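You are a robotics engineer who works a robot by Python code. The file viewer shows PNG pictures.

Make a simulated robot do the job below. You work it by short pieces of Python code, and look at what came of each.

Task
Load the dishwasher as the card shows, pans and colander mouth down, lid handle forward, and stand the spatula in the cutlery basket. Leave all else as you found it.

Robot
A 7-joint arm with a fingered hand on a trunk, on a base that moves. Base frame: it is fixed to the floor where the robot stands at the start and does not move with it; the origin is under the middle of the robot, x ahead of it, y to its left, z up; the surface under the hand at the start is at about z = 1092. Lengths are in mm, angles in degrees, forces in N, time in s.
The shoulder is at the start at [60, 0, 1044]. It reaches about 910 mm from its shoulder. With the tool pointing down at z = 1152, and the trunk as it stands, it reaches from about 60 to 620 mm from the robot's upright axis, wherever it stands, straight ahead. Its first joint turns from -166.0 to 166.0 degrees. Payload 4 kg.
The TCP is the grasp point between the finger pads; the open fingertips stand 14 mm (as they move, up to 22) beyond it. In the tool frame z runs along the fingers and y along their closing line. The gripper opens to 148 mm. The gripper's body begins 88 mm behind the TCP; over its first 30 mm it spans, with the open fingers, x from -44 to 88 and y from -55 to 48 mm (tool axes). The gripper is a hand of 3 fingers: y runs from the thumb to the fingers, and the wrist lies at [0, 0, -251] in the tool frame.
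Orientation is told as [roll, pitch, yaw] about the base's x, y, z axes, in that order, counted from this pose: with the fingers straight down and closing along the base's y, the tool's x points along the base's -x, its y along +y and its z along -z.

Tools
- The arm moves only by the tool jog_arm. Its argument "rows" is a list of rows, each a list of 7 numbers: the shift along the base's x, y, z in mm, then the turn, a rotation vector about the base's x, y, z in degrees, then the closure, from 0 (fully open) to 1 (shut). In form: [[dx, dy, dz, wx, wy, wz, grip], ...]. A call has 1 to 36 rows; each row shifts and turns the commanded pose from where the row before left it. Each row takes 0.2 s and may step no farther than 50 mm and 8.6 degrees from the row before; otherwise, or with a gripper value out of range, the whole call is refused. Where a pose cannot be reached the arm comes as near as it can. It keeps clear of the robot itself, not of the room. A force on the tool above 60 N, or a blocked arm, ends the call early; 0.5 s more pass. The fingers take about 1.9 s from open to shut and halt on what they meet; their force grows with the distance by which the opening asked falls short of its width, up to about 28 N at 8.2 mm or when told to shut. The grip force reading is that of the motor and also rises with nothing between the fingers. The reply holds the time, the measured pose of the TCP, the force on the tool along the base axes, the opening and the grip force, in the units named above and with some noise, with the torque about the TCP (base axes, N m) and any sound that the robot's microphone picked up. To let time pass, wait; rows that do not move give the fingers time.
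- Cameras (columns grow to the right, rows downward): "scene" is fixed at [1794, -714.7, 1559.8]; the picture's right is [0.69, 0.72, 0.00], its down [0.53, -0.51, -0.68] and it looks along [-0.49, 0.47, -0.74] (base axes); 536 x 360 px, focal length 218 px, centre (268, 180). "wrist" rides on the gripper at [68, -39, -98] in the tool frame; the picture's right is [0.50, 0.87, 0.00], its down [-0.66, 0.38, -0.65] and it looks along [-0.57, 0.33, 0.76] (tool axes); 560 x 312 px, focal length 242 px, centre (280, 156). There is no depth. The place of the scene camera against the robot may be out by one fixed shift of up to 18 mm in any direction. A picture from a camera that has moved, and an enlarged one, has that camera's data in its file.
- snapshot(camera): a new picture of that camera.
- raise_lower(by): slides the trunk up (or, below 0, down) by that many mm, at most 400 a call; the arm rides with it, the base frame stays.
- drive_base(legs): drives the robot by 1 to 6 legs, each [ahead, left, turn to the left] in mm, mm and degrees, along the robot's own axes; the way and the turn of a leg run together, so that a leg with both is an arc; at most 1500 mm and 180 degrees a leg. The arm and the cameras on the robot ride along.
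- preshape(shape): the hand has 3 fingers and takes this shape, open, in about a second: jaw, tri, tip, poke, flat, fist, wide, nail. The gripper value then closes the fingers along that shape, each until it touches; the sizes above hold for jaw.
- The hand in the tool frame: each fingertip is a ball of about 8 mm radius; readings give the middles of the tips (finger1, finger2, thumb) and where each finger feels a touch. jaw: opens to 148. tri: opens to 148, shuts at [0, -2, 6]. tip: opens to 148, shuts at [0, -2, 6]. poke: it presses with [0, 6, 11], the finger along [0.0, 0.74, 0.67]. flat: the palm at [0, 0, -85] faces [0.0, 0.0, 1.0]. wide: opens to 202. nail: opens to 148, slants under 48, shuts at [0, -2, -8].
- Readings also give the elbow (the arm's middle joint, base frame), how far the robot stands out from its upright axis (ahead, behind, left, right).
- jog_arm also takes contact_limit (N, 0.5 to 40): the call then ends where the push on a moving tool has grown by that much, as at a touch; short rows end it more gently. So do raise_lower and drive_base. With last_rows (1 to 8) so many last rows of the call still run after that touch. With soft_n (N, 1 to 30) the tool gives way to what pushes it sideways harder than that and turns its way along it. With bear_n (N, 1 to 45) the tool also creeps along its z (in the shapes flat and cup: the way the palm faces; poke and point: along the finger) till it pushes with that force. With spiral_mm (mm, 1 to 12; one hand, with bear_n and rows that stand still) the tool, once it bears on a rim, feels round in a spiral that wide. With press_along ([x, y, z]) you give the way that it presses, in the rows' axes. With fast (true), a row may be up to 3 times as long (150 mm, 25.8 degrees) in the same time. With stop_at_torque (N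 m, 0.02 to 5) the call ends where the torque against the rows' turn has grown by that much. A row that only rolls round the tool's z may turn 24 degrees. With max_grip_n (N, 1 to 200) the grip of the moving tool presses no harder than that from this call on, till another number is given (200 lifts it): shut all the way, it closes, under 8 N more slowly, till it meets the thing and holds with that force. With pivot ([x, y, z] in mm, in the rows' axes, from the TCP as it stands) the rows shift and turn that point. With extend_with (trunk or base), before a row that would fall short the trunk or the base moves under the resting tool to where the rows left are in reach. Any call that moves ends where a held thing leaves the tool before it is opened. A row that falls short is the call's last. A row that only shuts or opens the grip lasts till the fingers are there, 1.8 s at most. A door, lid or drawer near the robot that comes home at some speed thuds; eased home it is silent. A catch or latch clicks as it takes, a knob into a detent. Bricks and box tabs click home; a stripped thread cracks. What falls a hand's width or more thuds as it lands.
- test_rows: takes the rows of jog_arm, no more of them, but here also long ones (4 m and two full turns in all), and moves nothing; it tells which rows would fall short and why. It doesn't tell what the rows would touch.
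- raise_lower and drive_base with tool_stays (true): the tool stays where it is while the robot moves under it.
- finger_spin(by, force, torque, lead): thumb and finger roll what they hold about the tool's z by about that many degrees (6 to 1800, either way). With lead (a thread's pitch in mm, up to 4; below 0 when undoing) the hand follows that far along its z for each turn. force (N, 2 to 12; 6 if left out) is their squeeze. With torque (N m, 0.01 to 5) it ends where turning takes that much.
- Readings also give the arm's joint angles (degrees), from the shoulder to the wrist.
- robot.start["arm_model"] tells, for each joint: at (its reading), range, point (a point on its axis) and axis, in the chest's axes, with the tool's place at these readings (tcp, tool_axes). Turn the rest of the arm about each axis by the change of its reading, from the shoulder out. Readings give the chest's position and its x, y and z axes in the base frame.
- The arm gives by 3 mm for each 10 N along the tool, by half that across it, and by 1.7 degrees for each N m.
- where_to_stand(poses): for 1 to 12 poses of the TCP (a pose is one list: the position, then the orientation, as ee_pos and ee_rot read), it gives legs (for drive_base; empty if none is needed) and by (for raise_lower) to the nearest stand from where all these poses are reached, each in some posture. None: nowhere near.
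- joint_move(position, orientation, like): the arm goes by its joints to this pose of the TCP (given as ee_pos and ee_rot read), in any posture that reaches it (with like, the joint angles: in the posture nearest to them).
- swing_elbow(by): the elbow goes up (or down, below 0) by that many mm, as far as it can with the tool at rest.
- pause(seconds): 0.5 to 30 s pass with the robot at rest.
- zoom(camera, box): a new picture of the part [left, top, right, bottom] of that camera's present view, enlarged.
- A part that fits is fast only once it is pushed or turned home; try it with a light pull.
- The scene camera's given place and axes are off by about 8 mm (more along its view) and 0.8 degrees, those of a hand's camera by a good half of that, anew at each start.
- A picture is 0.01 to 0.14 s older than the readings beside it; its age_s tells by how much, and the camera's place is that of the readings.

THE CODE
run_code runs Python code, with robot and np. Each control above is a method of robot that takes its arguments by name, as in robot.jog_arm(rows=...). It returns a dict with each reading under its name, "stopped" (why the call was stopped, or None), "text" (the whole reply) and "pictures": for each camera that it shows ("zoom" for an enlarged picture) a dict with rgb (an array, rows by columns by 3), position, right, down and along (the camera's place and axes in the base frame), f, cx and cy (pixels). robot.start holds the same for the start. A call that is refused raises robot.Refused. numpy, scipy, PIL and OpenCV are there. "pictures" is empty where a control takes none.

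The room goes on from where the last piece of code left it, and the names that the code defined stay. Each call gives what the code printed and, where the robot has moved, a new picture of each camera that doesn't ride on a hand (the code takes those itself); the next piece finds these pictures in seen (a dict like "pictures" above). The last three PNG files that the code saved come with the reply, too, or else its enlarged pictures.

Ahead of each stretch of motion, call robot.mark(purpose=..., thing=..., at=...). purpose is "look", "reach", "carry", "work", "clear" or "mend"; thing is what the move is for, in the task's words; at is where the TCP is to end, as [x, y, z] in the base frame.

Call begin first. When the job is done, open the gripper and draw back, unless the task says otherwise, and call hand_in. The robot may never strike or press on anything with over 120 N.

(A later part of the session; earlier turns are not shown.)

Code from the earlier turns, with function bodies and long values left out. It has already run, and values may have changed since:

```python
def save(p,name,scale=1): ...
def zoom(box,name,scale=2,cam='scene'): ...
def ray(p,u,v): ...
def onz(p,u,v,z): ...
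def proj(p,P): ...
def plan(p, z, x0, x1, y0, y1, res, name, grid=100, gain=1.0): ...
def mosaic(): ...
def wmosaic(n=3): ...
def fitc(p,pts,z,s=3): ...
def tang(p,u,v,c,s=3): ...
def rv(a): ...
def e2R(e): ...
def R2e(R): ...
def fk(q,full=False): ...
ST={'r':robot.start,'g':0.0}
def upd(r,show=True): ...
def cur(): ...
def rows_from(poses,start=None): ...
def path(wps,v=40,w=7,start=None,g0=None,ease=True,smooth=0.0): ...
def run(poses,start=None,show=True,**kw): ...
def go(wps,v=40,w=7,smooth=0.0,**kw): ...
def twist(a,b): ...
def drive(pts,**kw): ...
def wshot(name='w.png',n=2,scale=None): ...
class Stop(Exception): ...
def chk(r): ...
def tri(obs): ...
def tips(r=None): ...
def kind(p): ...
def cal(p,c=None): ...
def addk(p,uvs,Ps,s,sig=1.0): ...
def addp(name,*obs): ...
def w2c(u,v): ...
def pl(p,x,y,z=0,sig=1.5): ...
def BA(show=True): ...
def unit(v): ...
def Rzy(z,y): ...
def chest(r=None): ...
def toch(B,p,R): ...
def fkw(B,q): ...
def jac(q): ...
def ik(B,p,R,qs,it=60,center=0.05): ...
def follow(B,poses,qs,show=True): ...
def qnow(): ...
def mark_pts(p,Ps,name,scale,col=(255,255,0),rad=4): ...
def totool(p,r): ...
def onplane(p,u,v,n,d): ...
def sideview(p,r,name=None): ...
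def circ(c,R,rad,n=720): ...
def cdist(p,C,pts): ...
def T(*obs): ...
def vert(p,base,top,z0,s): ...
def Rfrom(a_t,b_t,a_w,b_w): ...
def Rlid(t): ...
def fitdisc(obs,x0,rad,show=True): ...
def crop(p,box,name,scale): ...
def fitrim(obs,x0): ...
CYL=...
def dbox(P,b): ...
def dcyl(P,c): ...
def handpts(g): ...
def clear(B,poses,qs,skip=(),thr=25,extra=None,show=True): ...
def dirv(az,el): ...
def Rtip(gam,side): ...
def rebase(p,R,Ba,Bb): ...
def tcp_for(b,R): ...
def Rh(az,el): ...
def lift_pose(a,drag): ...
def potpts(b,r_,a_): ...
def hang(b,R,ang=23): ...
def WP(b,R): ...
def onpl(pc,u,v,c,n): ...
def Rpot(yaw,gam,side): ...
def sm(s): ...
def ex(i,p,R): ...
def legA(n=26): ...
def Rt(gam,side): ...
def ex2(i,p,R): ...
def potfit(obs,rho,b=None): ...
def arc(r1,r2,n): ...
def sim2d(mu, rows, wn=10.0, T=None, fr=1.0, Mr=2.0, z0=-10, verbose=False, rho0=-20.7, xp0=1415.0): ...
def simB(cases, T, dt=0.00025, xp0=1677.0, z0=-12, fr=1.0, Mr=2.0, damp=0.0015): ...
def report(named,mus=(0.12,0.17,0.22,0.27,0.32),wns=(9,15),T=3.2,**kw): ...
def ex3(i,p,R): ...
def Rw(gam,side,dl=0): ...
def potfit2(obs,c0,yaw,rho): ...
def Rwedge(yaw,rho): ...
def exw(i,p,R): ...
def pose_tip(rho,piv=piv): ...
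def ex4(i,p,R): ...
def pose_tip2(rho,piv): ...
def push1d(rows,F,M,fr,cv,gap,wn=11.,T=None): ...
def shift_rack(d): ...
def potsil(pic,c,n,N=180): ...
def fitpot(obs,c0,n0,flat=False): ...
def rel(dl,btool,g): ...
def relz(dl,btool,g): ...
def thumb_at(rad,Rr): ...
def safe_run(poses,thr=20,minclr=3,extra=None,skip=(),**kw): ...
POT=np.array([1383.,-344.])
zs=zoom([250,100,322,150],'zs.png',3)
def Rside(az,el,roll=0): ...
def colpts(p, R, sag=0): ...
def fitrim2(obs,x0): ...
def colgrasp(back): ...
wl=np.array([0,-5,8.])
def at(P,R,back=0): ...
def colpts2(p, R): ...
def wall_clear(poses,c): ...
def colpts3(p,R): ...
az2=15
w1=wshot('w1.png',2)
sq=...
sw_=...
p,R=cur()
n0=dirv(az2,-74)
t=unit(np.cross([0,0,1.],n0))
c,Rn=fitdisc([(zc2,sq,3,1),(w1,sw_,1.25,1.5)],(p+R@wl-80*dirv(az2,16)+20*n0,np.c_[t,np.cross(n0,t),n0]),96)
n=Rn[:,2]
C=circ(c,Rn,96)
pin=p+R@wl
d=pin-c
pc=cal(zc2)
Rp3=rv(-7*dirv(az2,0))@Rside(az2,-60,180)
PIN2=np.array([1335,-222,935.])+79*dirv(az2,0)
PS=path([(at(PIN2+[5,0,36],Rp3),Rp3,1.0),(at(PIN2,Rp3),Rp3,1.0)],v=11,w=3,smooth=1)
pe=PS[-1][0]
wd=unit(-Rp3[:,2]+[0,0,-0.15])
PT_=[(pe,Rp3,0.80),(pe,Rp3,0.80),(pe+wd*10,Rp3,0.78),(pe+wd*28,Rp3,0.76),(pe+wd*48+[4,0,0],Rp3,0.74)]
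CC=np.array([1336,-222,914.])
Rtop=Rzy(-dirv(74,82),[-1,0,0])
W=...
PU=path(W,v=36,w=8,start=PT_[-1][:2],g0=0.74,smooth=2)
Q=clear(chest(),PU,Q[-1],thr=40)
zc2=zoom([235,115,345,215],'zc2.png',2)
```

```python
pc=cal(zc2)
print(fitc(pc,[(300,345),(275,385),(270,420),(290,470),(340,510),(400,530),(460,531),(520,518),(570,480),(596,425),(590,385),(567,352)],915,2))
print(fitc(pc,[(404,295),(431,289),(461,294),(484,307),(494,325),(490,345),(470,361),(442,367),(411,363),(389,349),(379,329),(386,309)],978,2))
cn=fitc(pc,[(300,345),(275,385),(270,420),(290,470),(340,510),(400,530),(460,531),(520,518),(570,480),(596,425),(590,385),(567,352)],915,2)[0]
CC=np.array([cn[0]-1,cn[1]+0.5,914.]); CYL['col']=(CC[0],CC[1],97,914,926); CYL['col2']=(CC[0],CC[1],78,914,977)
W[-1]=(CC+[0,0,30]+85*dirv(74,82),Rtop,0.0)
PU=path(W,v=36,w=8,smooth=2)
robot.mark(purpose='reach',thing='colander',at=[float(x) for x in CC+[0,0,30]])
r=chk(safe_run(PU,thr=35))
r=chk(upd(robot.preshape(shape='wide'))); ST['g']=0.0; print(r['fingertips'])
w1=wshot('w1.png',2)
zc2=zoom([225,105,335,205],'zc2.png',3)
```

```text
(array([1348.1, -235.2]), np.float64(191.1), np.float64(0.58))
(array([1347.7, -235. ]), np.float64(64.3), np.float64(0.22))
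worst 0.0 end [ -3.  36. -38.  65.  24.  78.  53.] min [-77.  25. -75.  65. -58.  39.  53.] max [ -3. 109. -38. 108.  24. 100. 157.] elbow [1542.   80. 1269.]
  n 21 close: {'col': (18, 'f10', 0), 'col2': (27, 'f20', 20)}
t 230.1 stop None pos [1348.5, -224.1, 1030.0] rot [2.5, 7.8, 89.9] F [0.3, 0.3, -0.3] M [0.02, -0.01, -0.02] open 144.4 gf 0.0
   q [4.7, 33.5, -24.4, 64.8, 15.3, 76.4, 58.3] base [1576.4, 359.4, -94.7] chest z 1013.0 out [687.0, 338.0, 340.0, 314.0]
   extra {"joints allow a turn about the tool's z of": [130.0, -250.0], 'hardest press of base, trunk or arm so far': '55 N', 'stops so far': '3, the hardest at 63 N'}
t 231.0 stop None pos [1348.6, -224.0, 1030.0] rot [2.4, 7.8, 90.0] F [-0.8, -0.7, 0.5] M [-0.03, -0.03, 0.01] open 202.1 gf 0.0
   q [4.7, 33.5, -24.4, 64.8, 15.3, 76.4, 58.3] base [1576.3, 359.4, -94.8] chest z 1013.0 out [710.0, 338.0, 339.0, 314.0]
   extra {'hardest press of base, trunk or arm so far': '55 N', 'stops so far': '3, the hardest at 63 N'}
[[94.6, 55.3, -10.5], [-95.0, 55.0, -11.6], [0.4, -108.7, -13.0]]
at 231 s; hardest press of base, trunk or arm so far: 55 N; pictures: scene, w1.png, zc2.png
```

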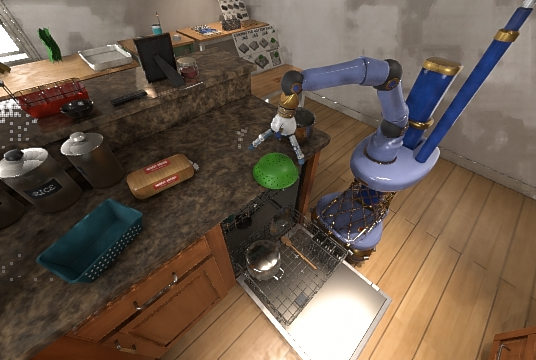

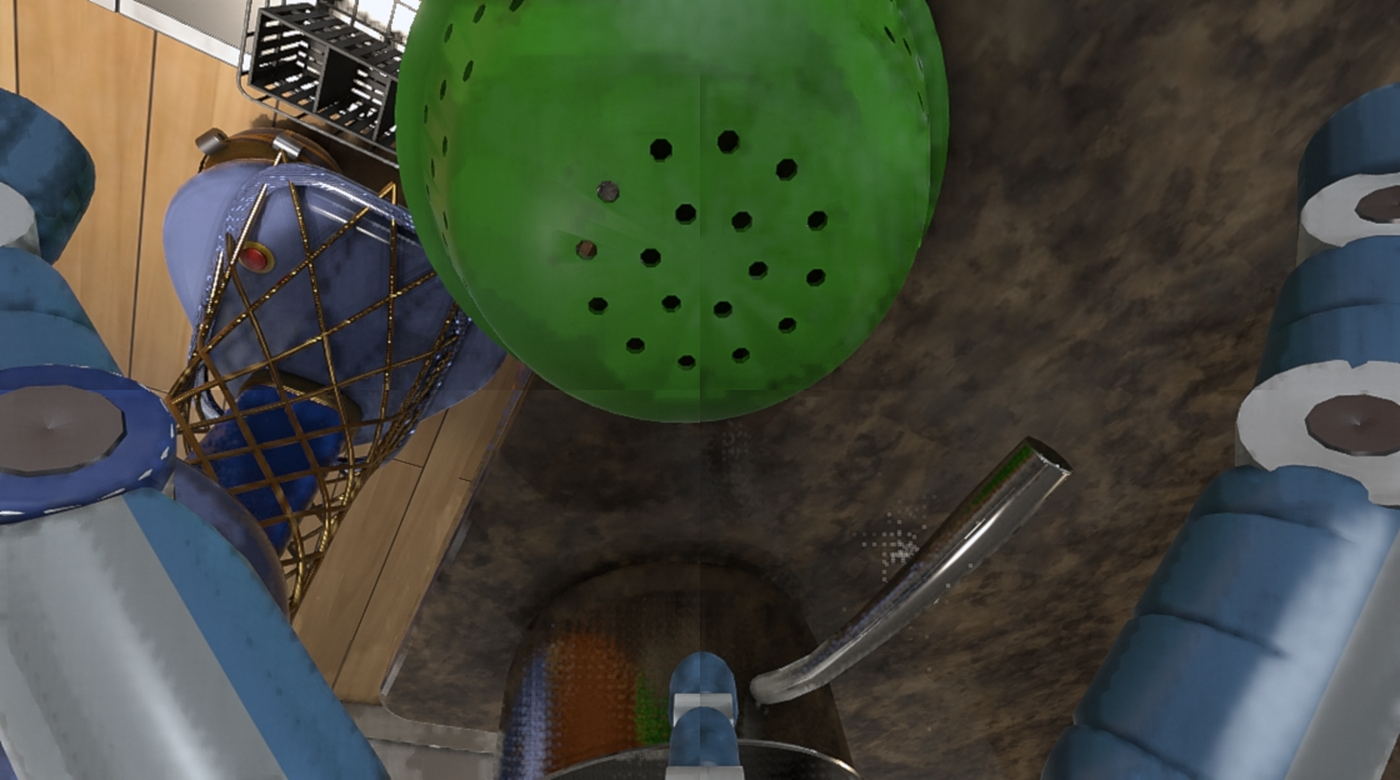

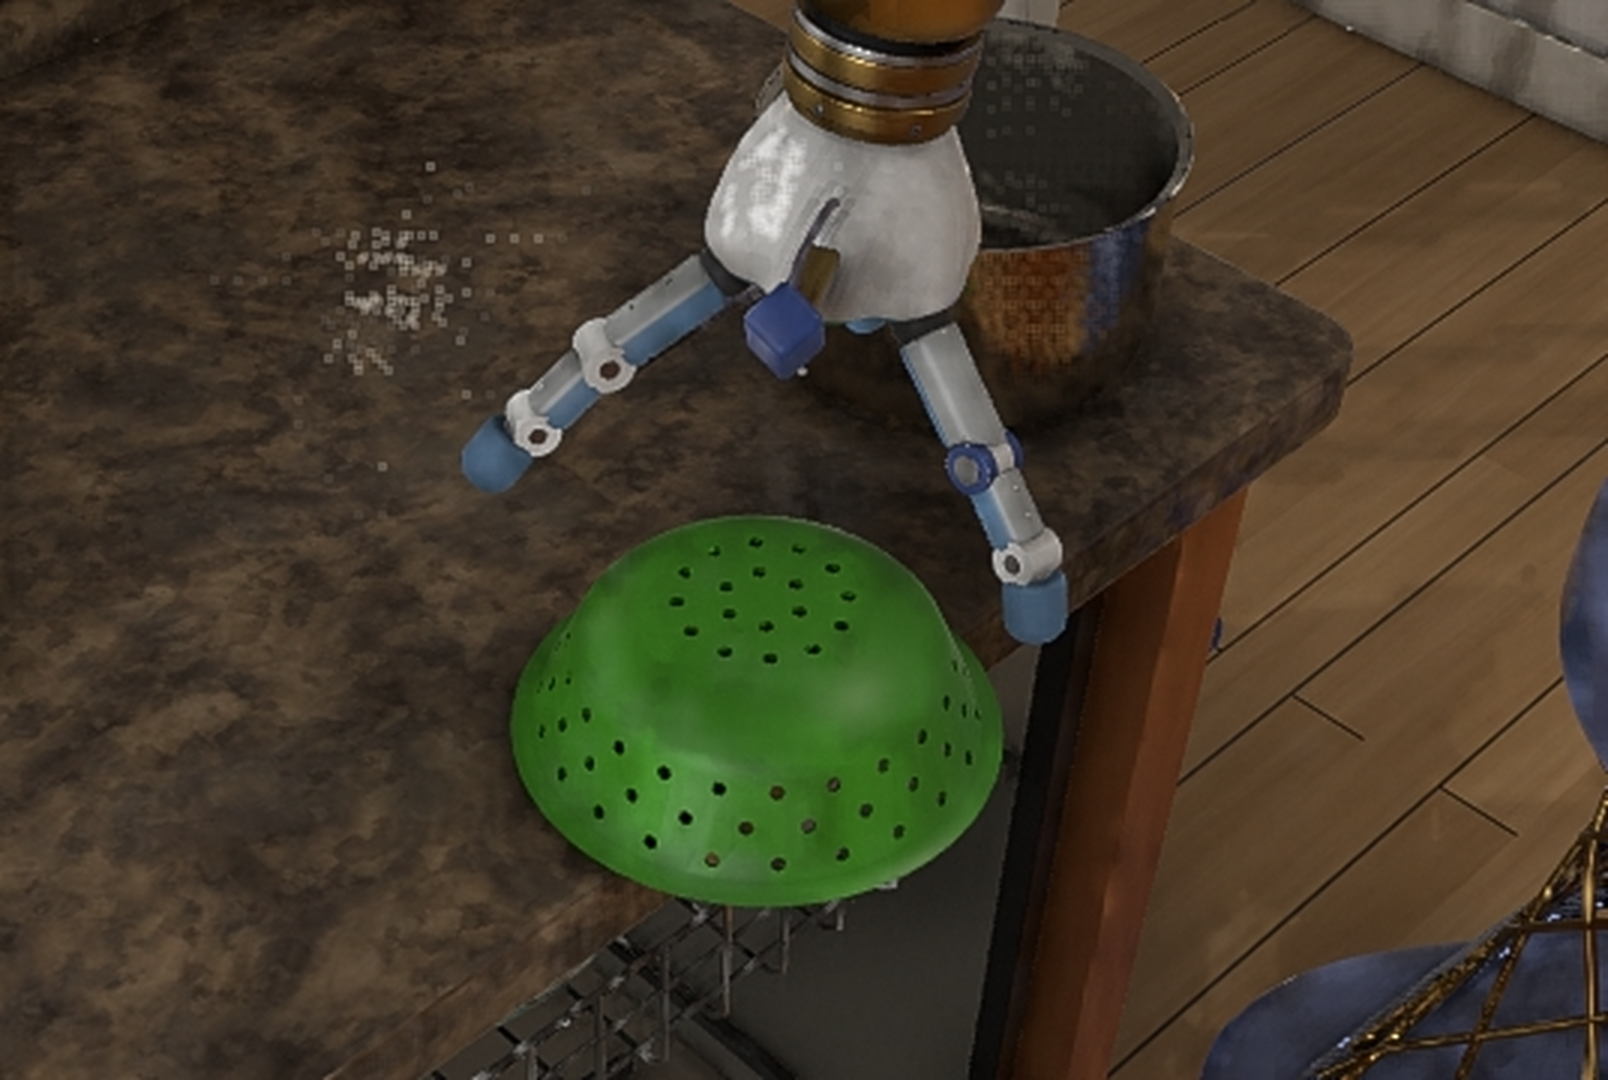

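```python
pw=cal(w1); holes=[(660,149),(728,141),(787,169),(817,219),(816,277),(787,325),(740,355),(686,362),(635,345),(598,306),(586,249),(608,190)]
for z in (974,976,978,980): print(z,fitc(pw,holes,z,1.25))
print('end',T((w1,1050,455,1.25),(zs,172,910,3)),'root',T((w1,757,689,1.25),(zs,742,628,3)))
# handle centreline: intersect wrist rays with scene-picture curve
wc=[(1050,455),(1010,500),(965,548),(915,596),(865,636),(820,667),(790,684),(760,690)]
sc=np.array([(172,910),(260,850),(360,785),(460,733),(560,686),(620,655),(680,636),(742,628)],float)
tt=np.linspace(0,7,400); scd=np.c_[np.interp(tt,range(8),sc[:,0]),np.interp(tt,range(8),sc[:,1])]
HL=[]
for u,v in wc:
    best=min((T((w1,u,v,1.25),(zs,a,b,3)) for a,b in scd[::2]),key=lambda o:o[1][0]); HL.append(best[0]); print(best)
HL=np.array(HL)
zw=zoom([290,160,450,300],'zw.png',2.5,cam='wrist'); wh=zw
```

```text
974 (array([1345. , -232.6]), np.float64(65.8), np.float64(0.04))
976 (array([1345.6, -233.2]), np.float64(65.0), np.float64(0.04))
978 (array([1346.3, -233.8]), np.float64(64.2), np.float64(0.04))
980 (array([1346.9, -234.5]), np.float64(63.3), np.float64(0.04))
end (array([1235.1, -237.6, 1008.6]), [0.9, 0.9]) root (array([1227.2,  -69.1,  989.9]), [0.1, 0.1])
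(array([1241.9, -239.4, 1014.7]), [0.1, 0.1])
(array([1242.8, -222.7, 1017.5]), [0.0, 0.0])
(array([1242.5, -202.4, 1019. ]), [0.1, 0.1])
(array([1247. , -181.6, 1023.2]), [0.1, 0.1])
(array([1245.9, -156.2, 1020.8]), [0.2, 0.2])
(array([1240.2, -125.6, 1013.6]), [0.1, 0.1])
(array([1238.5, -105.1, 1008.8]), [0.1, 0.1])
(array([1231.7,  -77. ,  995.3]), [0.1, 0.1])
at 231 s; hardest press of base, trunk or arm so far: 55 N; pictures: zw.png
```

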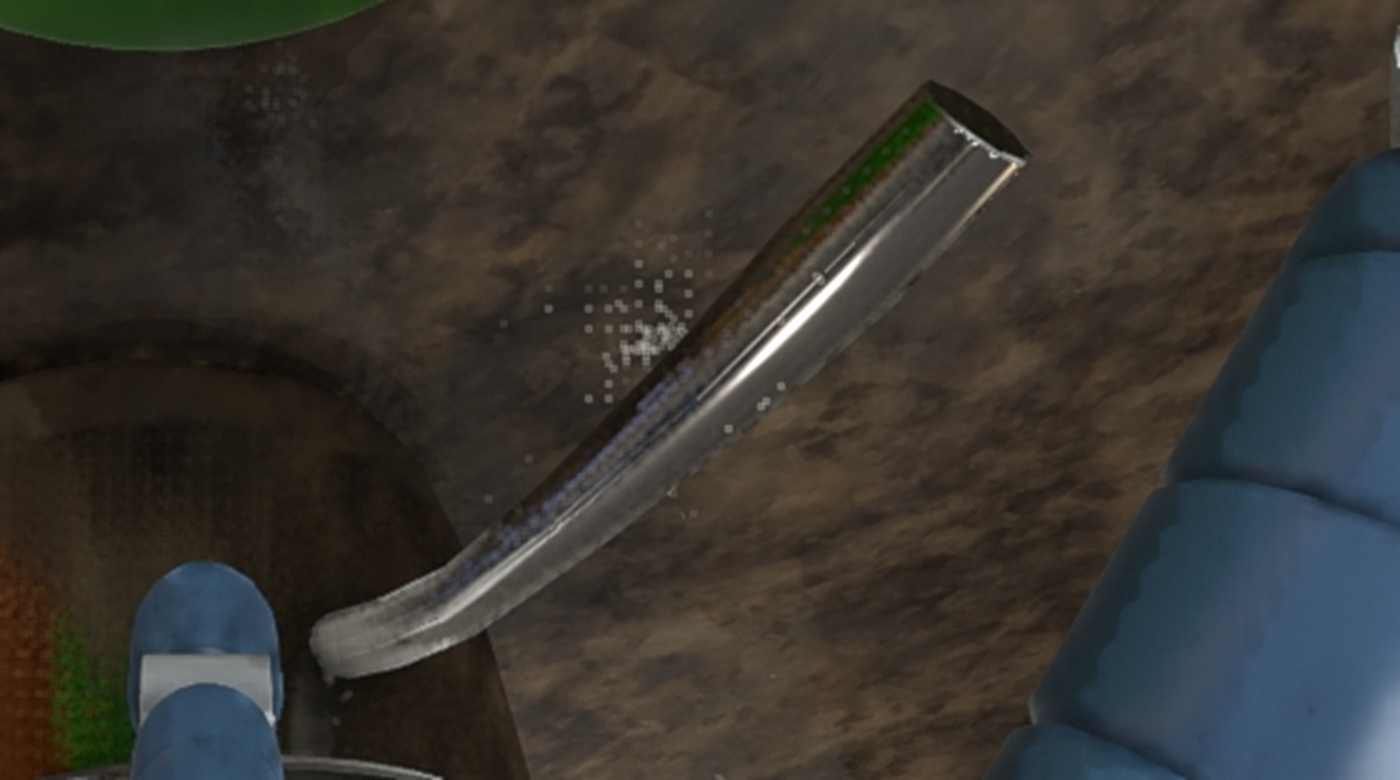

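```python
CC=np.array([1346.5,-234.2,914.]); pg=CC+[0,0,32]+4.5*dirv(74,0)
PV=path([(pg+30*dirv(74,82),Rtop,0.06),(pg,Rtop,0.12)],v=22,g0=0.0)
PV+=[(pg,Rtop,g) for g in (0.2,0.27,0.34,0.34,0.34)]
robot.mark(purpose='reach',thing='colander',at=[float(x) for x in pg])
print(robot.test_rows(rows=rows_from(PV))['text'])
r=run(PV,max_grip_n=12); print(r['fingertips'])
w1=wshot('w1.png',2)
zc2=zoom([235,125,325,200],'zc2.png',3)
```

```text
every row is in reach
fingertips at the last pose, as now bent (base frame): [[1293.0, -323.0, 970.0], [1293.0, -134.0, 946.0], [1457.0, -229.0, 954.0]]
t 234.4 stop None pos [1347.1, -230.0, 947.6] rot [2.1, 7.4, 89.9] F [-0.5, -0.9, 2.8] M [0.0, -0.07, -0.02] open 145.8 gf 11.8
   q [4.7, 37.2, -23.0, 73.5, 16.8, 64.9, 56.7] base [1576.3, 359.4, -94.8] chest z 1013.0 out [694.0, 338.0, 339.0, 314.0]
   extra {'mean force': [-0.48, -0.45, 1.84], 'touch': [[66.9, 37.3, 6.5], [-68.1, 38.6, 7.1], [0.0, -79.2, 7.1]], "joints allow a turn about the tool's z of": [130.0, -260.0], 'hardest press of base, trunk or arm so far': '55 N', 'stops so far': '3, the hardest at 63 N'}
[[70.2, 41.3, 5.7], [-72.0, 42.5, 5.6], [-0.5, -84.5, 3.8]]
at 234 s; hardest press of base, trunk or arm so far: 55 N; pictures: scene, w1.png, zc2.png
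```

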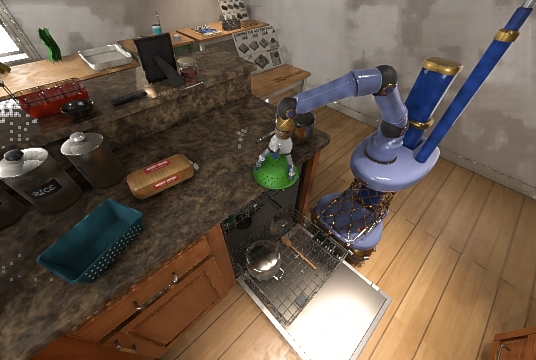

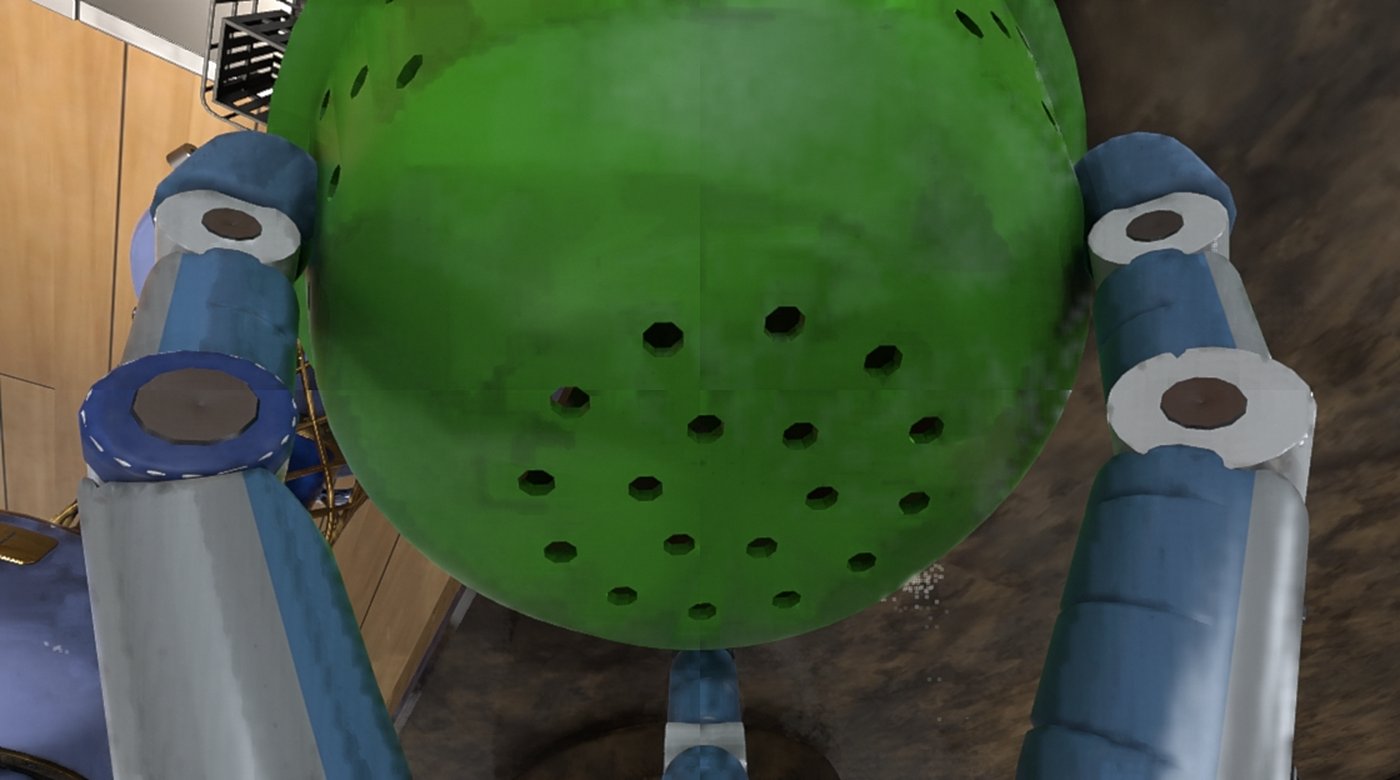

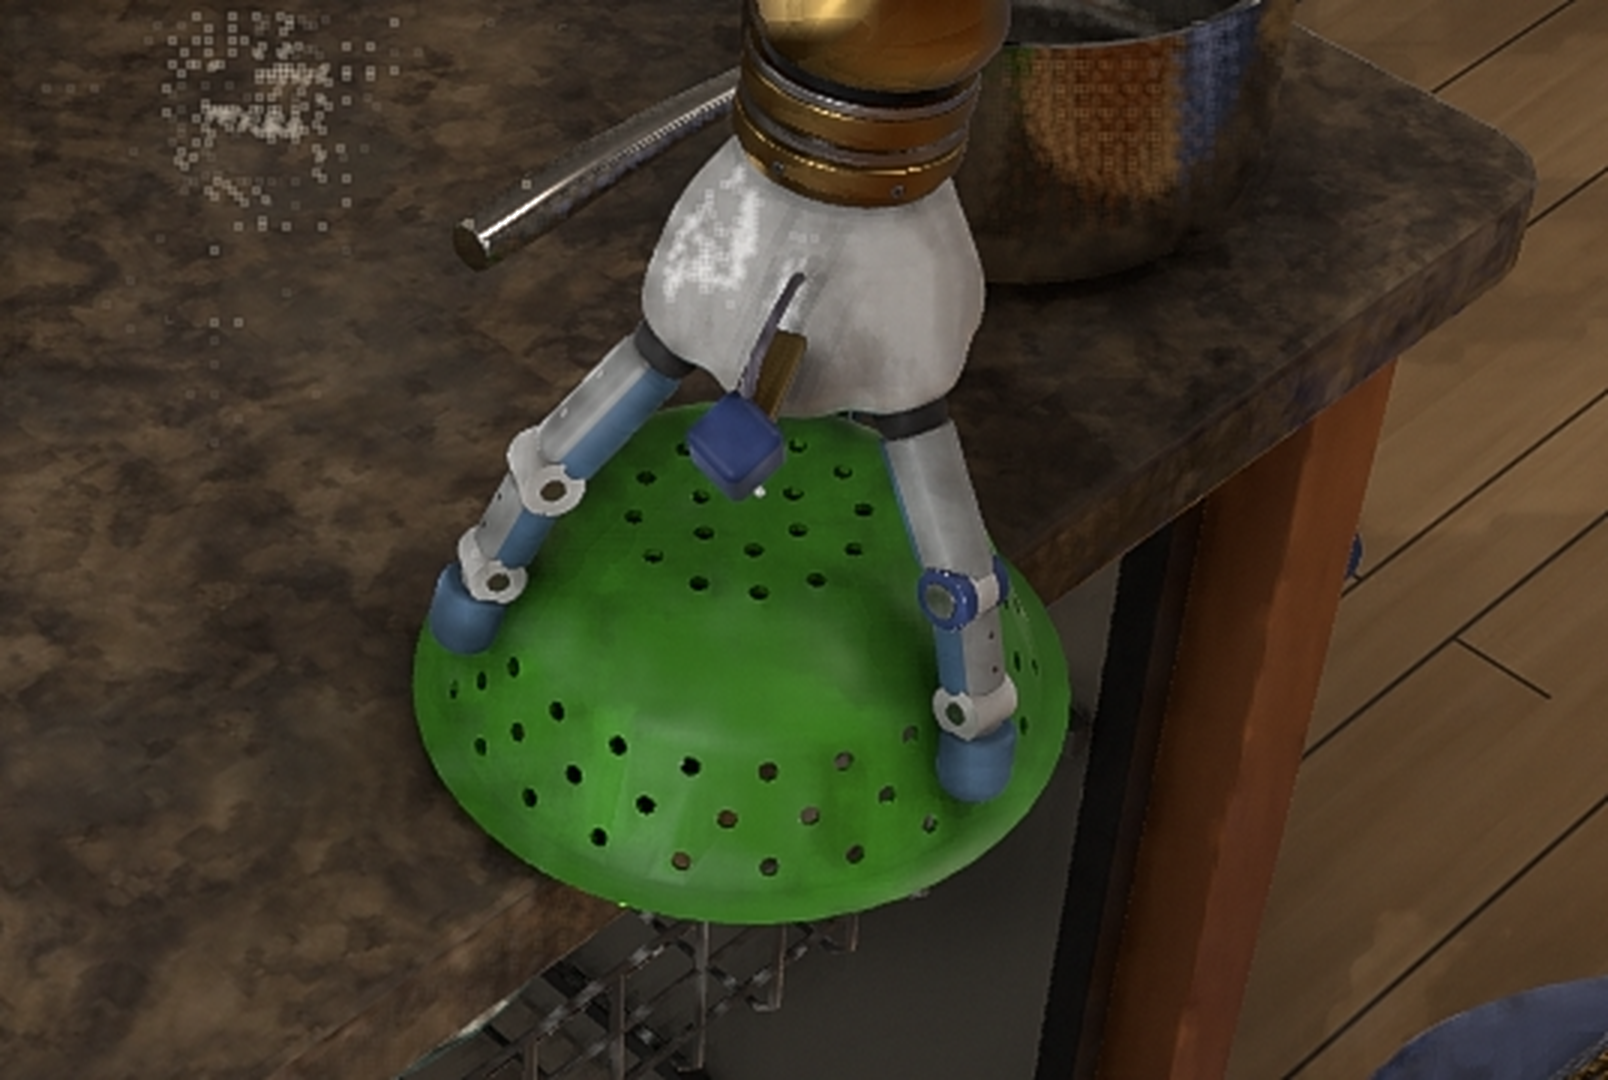

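```python
p,R=cur(); gC=0.34; off_col=p-CC   # TCP relative to rim centre
PW=path([(p+[3,0,26],R,gC),(p+[60,-8,38],R,gC),(np.array([1495,-270,975.]),R,gC)],v=24,smooth=1.2)
robot.mark(purpose='carry',thing='colander',at=[float(POT[0]),float(POT[1]+4),362.])
r=chk(safe_run(PW,skip=('col','col2'))); print(r['fingertips'])
w2=wshot('w1.png',2)
```

```text
worst 0.0 end [-12.  36. -24.  70.  14.  69.  74.] min [-12.  34. -24.  70.  14.  66.  57.] max [  5.  37. -23.  73.  16.  69.  74.] elbow [1585.   75. 1266.]
  n 9 close: {'counter': (18, 'f20', 0)}
t 236.6 stop None pos [1495.2, -269.0, 971.1] rot [2.2, 7.3, 89.9] F [1.2, 0.2, -1.5] M [-0.03, 0.02, 0.01] open 145.7 gf 12.1
   q [-11.2, 35.8, -22.5, 70.9, 13.2, 68.1, 74.8] base [1576.3, 359.4, -94.8] chest z 1013.0 out [719.0, 338.0, 339.0, 314.0]
   extra {'touch': [[65.3, 37.2, 8.1], [-66.2, 36.4, 8.2], [0.4, -79.1, 7.2]], "joints allow a turn about the tool's z of": [110.0, -270.0], 'hardest press of base, trunk or arm so far': '55 N', 'stops so far': '3, the hardest at 63 N'}
[[70.8, 40.0, 6.4], [-70.1, 39.8, 5.9], [1.0, -85.0, 4.9]]
at 237 s; hardest press of base, trunk or arm so far: 55 N; pictures: scene, w1.png
```

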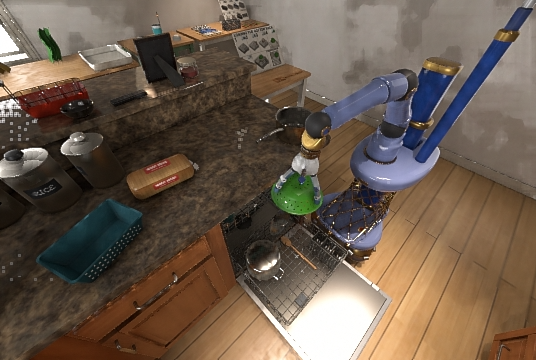

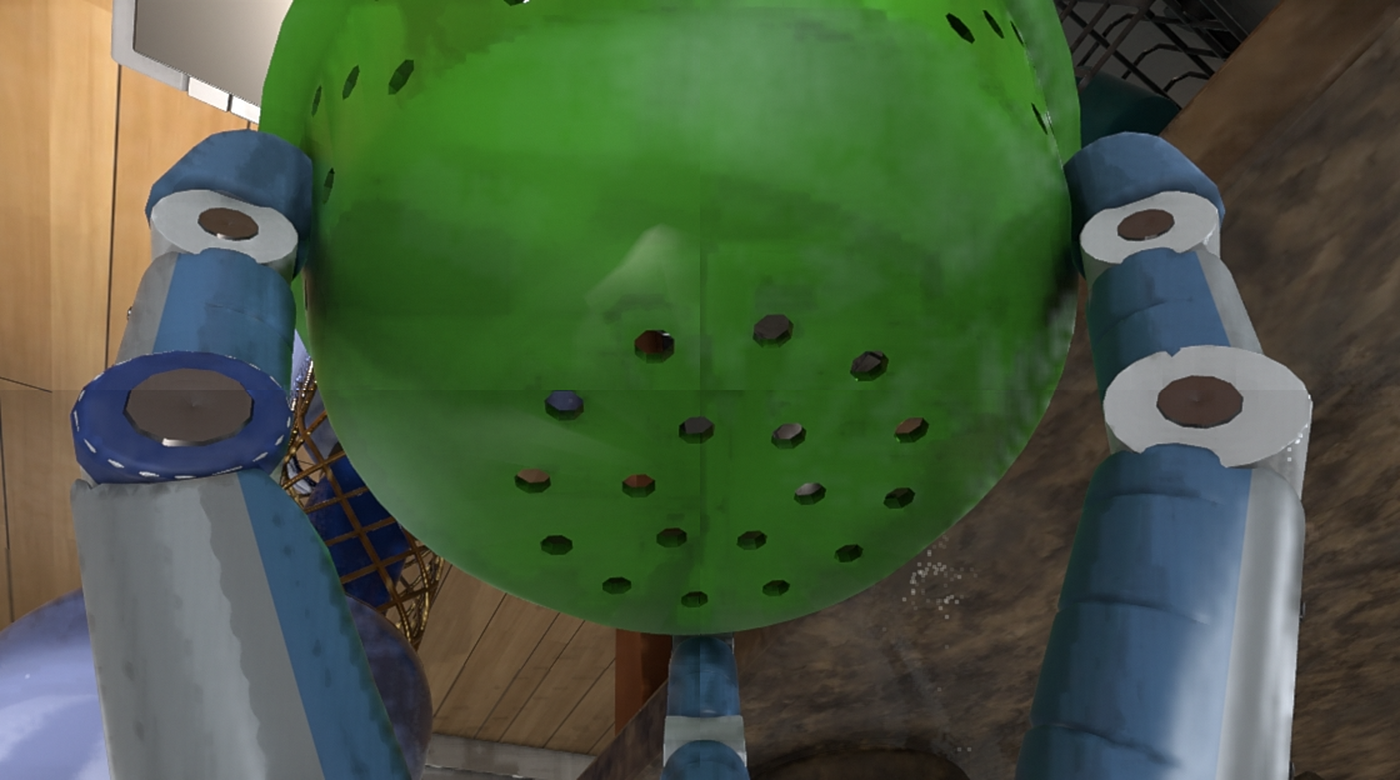

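```python
del CYL['col'],CYL['col2']
r=chk(upd(robot.raise_lower(by=-400)))
p,R=cur(); tgt=np.array([POT[0],POT[1],329.])+off_col+[0,0,2]
PX=path([(np.array([1430,-315,450.]),R,gC),(tgt+[2,0,28],R,gC)],v=32,smooth=1.5)
r=chk(safe_run(PX,thr=40)); print(r['fingertips'])
zq=zoom([232,215,305,290],'zq.png',3)
w2=wshot('w1.png',2)
```

```text
t 242.3 stop None pos [1496.2, -270.2, 570.9] rot [2.2, 7.4, 90.1] F [0.0, -0.1, -1.8] M [-0.01, 0.0, 0.01] open 145.6 gf 12.1
   q [-11.7, 35.9, -23.5, 70.7, 13.9, 68.5, 74.4] base [1576.3, 359.4, -94.8] chest z 611.3 out [719.0, 338.0, 339.0, 314.0]
   extra {'touch': [[66.3, 35.2, 7.6], [-66.4, 37.0, 8.0], [0.0, -79.2, 7.2]], 'hardest press of base, trunk or arm so far': '55 N', 'stops so far': '3, the hardest at 63 N'}
worst 0.0 end [  4.  65. -20.  48.  21.  62.  65.] min [-11.  37. -24.  48.  15.  60.  65.] max [  4.  65. -20.  71.  21.  67.  73.] elbow [1514.  -16.  723.]
  n 8 close: {'pot': (37, 'f20', 7)}
t 244.6 stop None pos [1384.7, -339.4, 393.2] rot [2.1, 7.2, 89.9] F [-0.3, -0.5, -0.9] M [0.03, -0.03, 0.0] open 145.5 gf 12.2
   q [4.1, 64.9, -19.0, 47.9, 19.5, 62.0, 65.9] base [1576.3, 359.4, -94.8] chest z 611.3 out [797.0, 338.0, 339.0, 314.0]
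   extra {'touch': [[65.6, 36.3, 8.1], [-66.9, 37.2, 8.4], [-0.2, -79.3, 7.0]], "joints allow a turn about the tool's z of": [110.0, -260.0], 'hardest press of base, trunk or arm so far': '55 N', 'stops so far': '3, the hardest at 63 N'}
[[70.1, 39.6, 5.9], [-71.6, 40.7, 4.8], [-0.6, -83.3, 4.7]]
at 245 s; hardest press of base, trunk or arm so far: 55 N; pictures: scene, zq.png, w1.png
```

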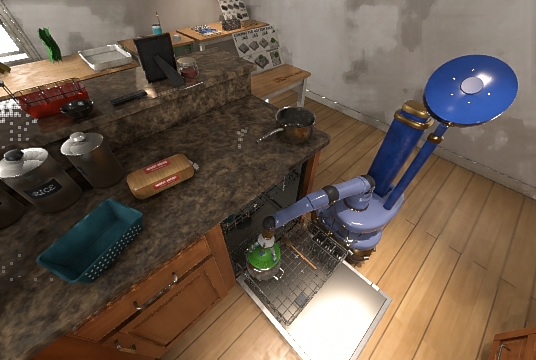

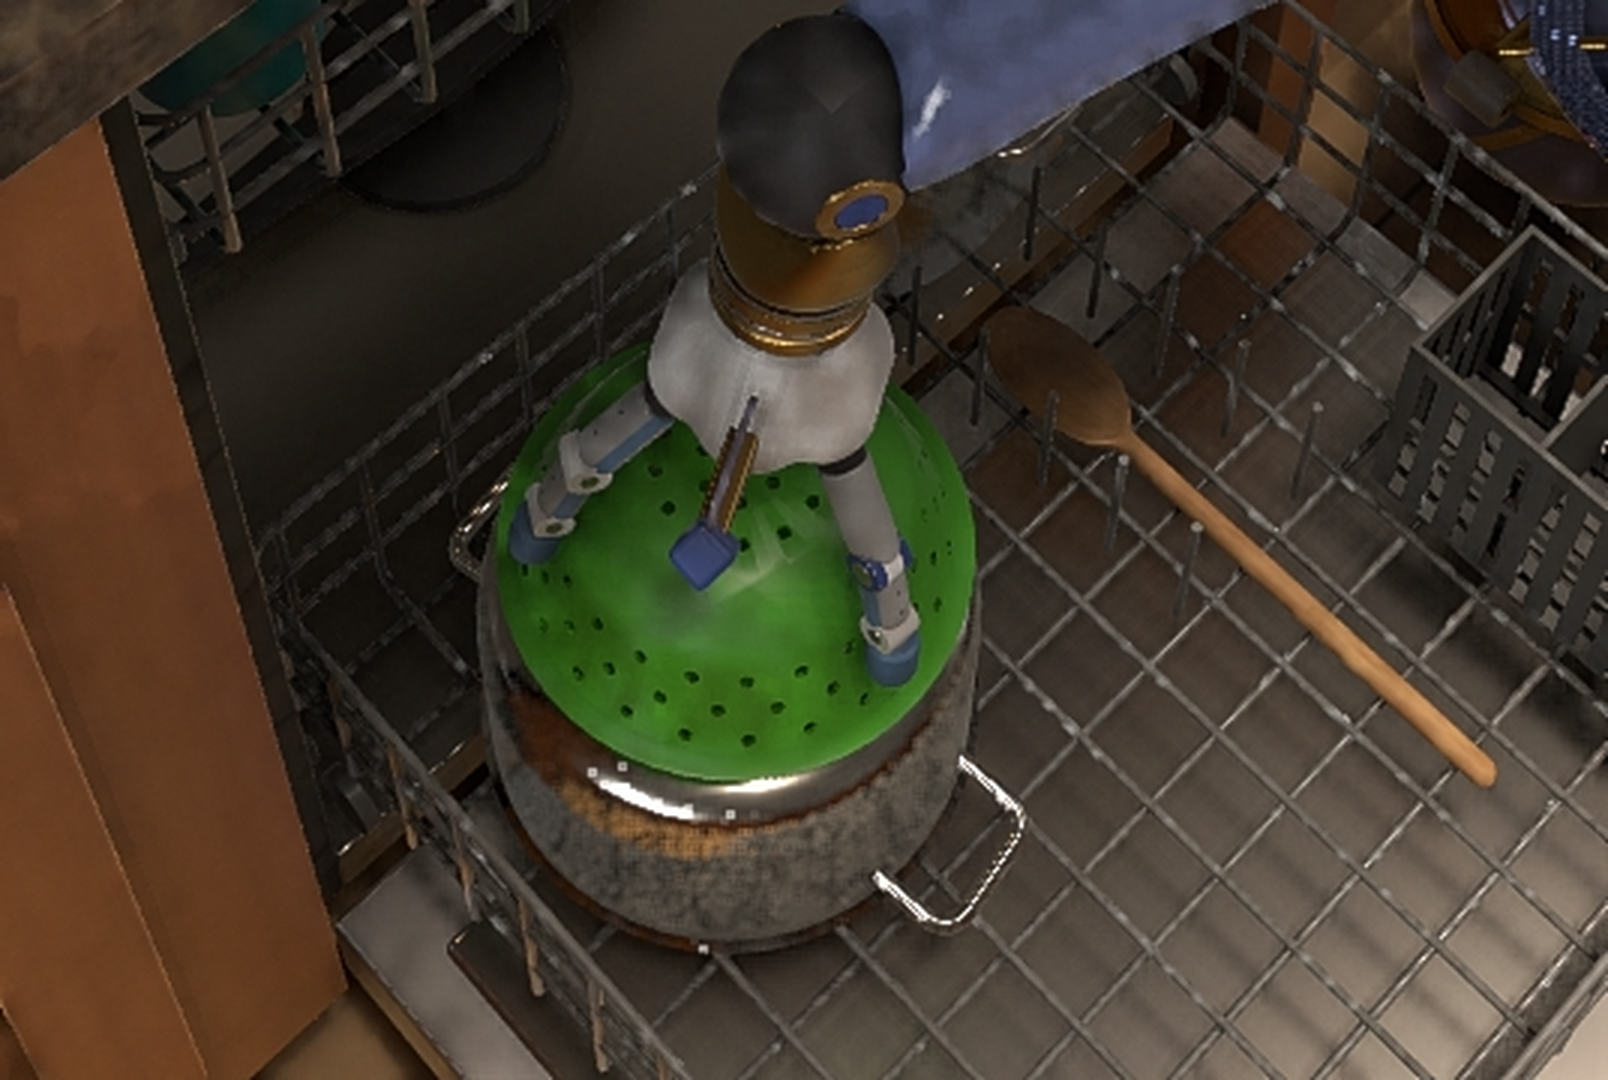

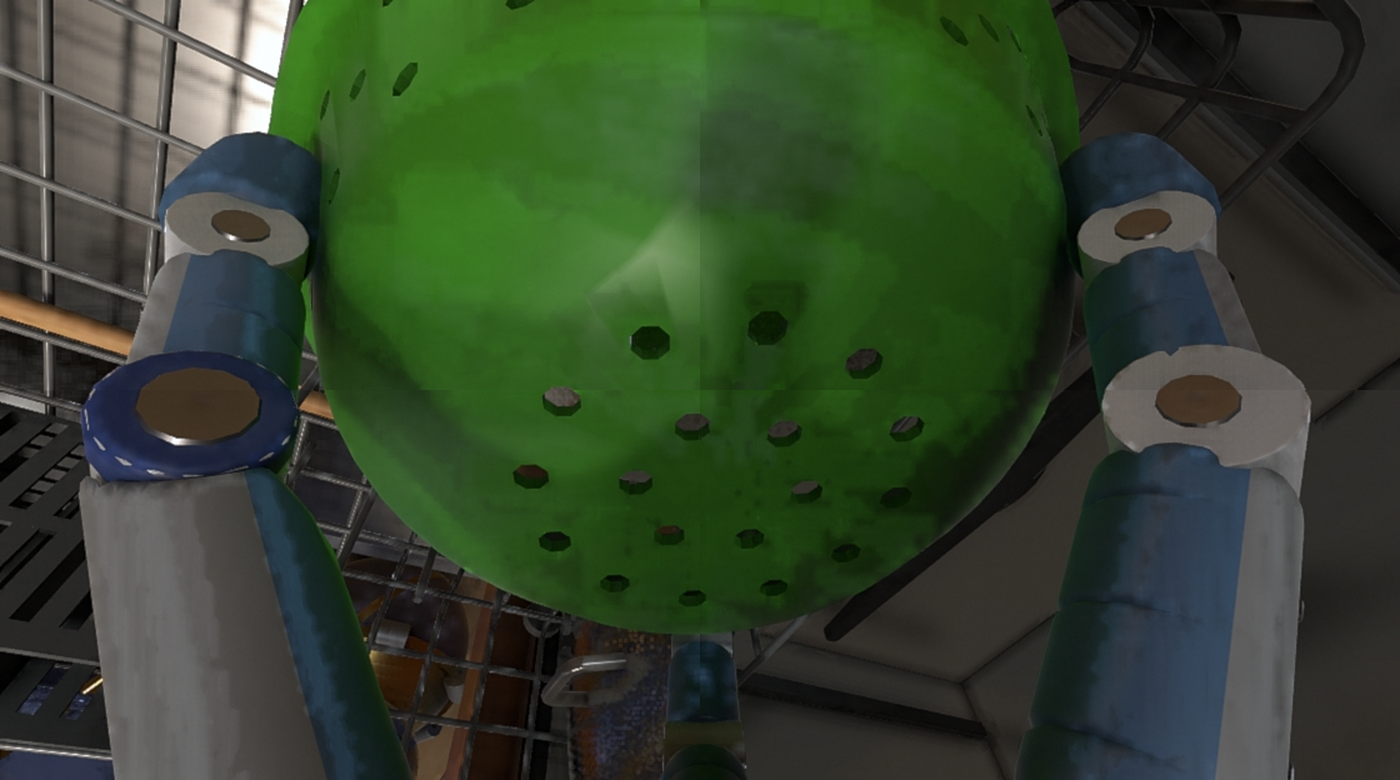

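```python
pc=cal(zq)
fo=[(645,345),(580,385),(530,440),(500,510),(498,580),(520,660),(570,725),(640,765),(720,782),(810,772),(890,730),(950,660),(976,560),(965,480),(935,420),(897,380)]
for z in (353,357,361): print(z,fitc(pc,fo,z))
holes=[(650,342),(767,327),(864,362),(906,427),(896,497),(846,552),(773,587),(692,598),(614,583),(554,541),(531,476),(561,401)]
pw=cal(w2)
c,Rn=fitdisc([(w2,holes,1.25,1)],(np.array([1384,-343,420.]),np.eye(3)),32.1); print('rim centre from wrist',(c-63.5*Rn[:,2]).round(1))
sil=[(476,610),(482,680),(495,790),(530,860),(600,920),(700,950),(790,945),(860,915),(950,810),(980,690),(984,600)]
cp,_=fitpot([(zq,sil,3)],np.array([1383,-344,205.]),[0,0,-1.],flat=True)
A1=onz(pc,877/3,877/3,225); A2=onz(pc,962/3,760/3,225); m_=(A1+A2)/2; dv=unit((A2-A1)*[1,1,0]); nn=np.array([dv[1],-dv[0],0]); print(m_-nn*np.sqrt(104**2-(np.linalg.norm(A2-A1)/2)**2))
```

```text
353 (array([1385. , -340.8]), np.float64(192.4), np.float64(0.67))
357 (array([1386.3, -342.1]), np.float64(191.7), np.float64(0.67))
361 (array([1387.7, -343.3]), np.float64(191.1), np.float64(0.67))
centre [1386.2 -339.7  420.7] n [-0.006  0.028  1.   ] rms 0.26
rim centre from wrist [1386.6 -341.5  357.2]
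c [1383.3 -344.1  205. ] n [ 0.  0. -1.] rms 0.68
[1384.04566382 -343.08864616  225.        ]
at 245 s; hardest press of base, trunk or arm so far: 55 N; pictures: none, as the robot has not moved
```

```python
p,R=cur()
r=chk(run(path([(p+[-2.8,-1.8,-20],R,gC)],v=10,ease=False)))
p,R=cur()
r=run(path([(p+[0,0,-16],R,gC)],v=4,ease=False),contact_limit=2.5)
p,R=cur(); print(p)
zq=zoom([232,215,305,290],'zq.png',2)
```

```text
t 245.7 stop None pos [1381.4, -341.4, 372.7] rot [2.0, 7.3, 89.9] F [0.5, 1.2, -1.2] M [0.02, -0.03, -0.04] open 145.5 gf 11.8
   q [4.7, 67.3, -18.7, 46.5, 19.8, 60.7, 65.8] base [1576.3, 359.4, -94.8] chest z 611.3 out [800.0, 338.0, 339.0, 314.0]
   extra {'touch': [[65.3, 36.1, 8.3], [-66.8, 37.2, 8.1], [-0.2, -77.8, 7.1]], "joints allow a turn about the tool's z of": [110.0, -260.0], 'hardest press of base, trunk or arm so far': '55 N', 'stops so far': '3, the hardest at 63 N'}
t 247.1 stop stopped in row 4: the force on the tool changed by as much as was asked; the commanded pose now lies on the row's line, as far along as the tool got pos [1383.3, -340.7, 363.7] rot [2.0, 7.2, 90.0] F [-0.1, 1.1, 0.1] M [0.1, -0.02, 0.02] open 145.5 gf 11.7
   q [4.6, 68.0, -18.6, 46.8, 19.8, 59.9, 65.8] base [1576.3, 359.4, -94.8] chest z 611.3 out [799.0, 338.0, 339.0, 314.0]
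   extra {'touch': [[65.7, 37.0, 7.9], [-67.7, 38.1, 7.7], [0.0, -77.9, 8.3]], "joints allow a turn about the tool's z of": [110.0, -260.0], 'hardest press of base, trunk or arm so far': '55 N', 'stops so far': '3, the hardest at 63 N', 'stopped in row 4': "the force on the tool changed by as much as was asked; the commanded pose now lies on the row's line, as far along as the tool got"}
[1383.3 -340.7  363.7]
at 247 s; hardest press of base, trunk or arm so far: 55 N; pictures: scene, zq.png
```

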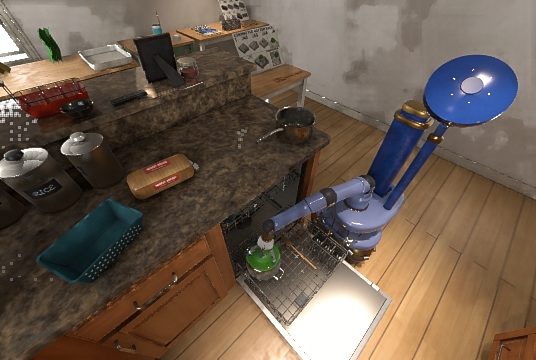

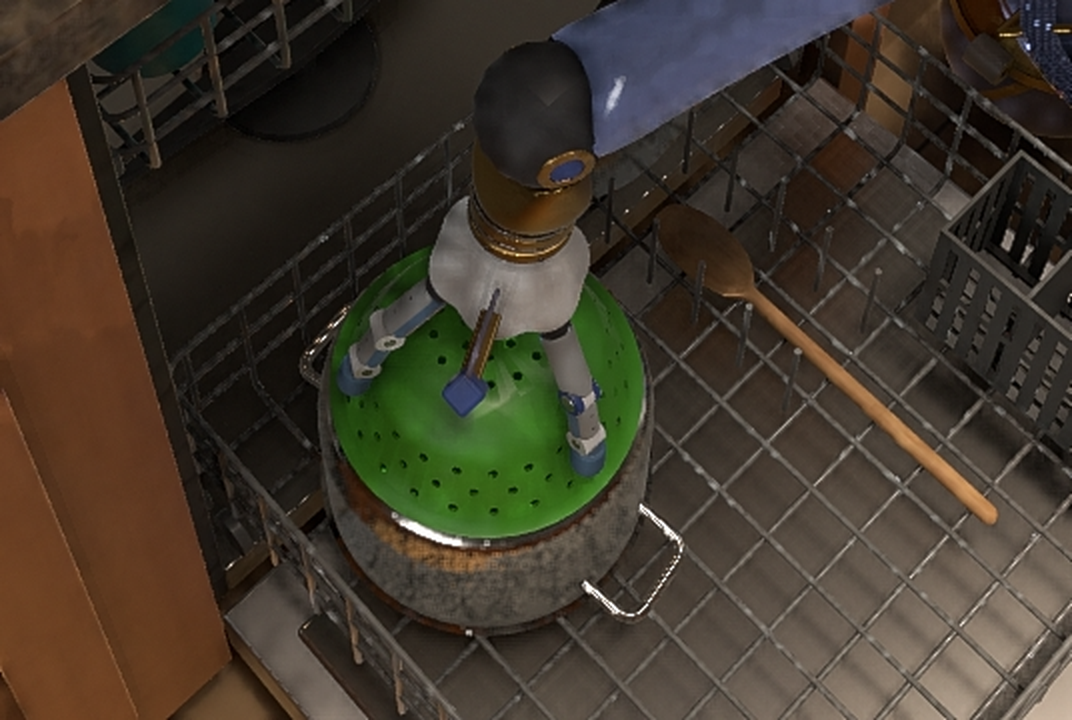

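```python
_handpts=handpts
def handpts(g):
    if ST.get('shape','jaw')=='wide': g=max(0,1-202*(1-g)/148)
    H,N=_handpts(g); H=H.copy()
    for i,nm in enumerate(N):
        if nm[-1]=='0' and not nm.startswith('wrist') and H[i,2]>10: H[i,2]=7
    return H,N
ST['shape']='wide'
def gw(o): return 1-o/202.
CYL['colr']=(POT[0],POT[1],97,326,340); CYL['colr2']=(POT[0],POT[1],76,326,393)
p,R=cur()
hS=unit([np.tan(np.radians(16)),-np.tan(np.radians(20)),1]); tubed=unit([13,-257,0.])   # tube direction, outward
RS=Rzy(-hS,-np.cross(tubed,hS)*np.sign(np.cross(tubed,hS)[0])); print(RS.round(2))
PY=[(p,R,0.14),(p,R,0.14)]+path([(p-R[:,2]*50,R,0.14),(np.array([1420,-300,480.]),None,0.4),(np.array([1480,-200,640.]),RS,gw(50))],v=36,smooth=1.2,g0=0.14)
robot.mark(purpose='clear',thing='colander',at=[1480,-200,640])
r=chk(safe_run(PY,thr=30,skip=('colr','colr2','pot')))
zq=zoom([232,215,305,290],'zq.png',3)
```

```text
[[-0.04 -0.96 -0.26]
 [-0.94 -0.05  0.33]
 [-0.33  0.26 -0.91]]
worst 0.0 end [-14.  46. -31.  46.   2. 107.  74.] min [-14.  45. -31.  46.   2.  60.  65.] max [  5.  68. -18.  64.  20. 107.  75.] elbow [1598.   35.  823.]
  n 13 close: {}
t 251.4 stop None pos [1476.9, -200.6, 639.2] rot [16.2, -18.7, 87.7] F [0.4, -0.7, 0.3] M [0.01, 0.01, 0.01] open 51.1 gf 0.9
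   q [-13.6, 45.4, -28.3, 46.5, 0.1, 106.6, 75.2] base [1576.3, 359.4, -94.8] chest z 611.3 out [692.0, 338.0, 339.0, 314.0]
   extra {"joints allow a turn about the tool's z of": [110.0, -260.0], 'hardest press of base, trunk or arm so far': '55 N', 'stops so far': '3, the hardest at 63 N'}
at 251 s; hardest press of base, trunk or arm so far: 55 N; pictures: scene, zq.png
```

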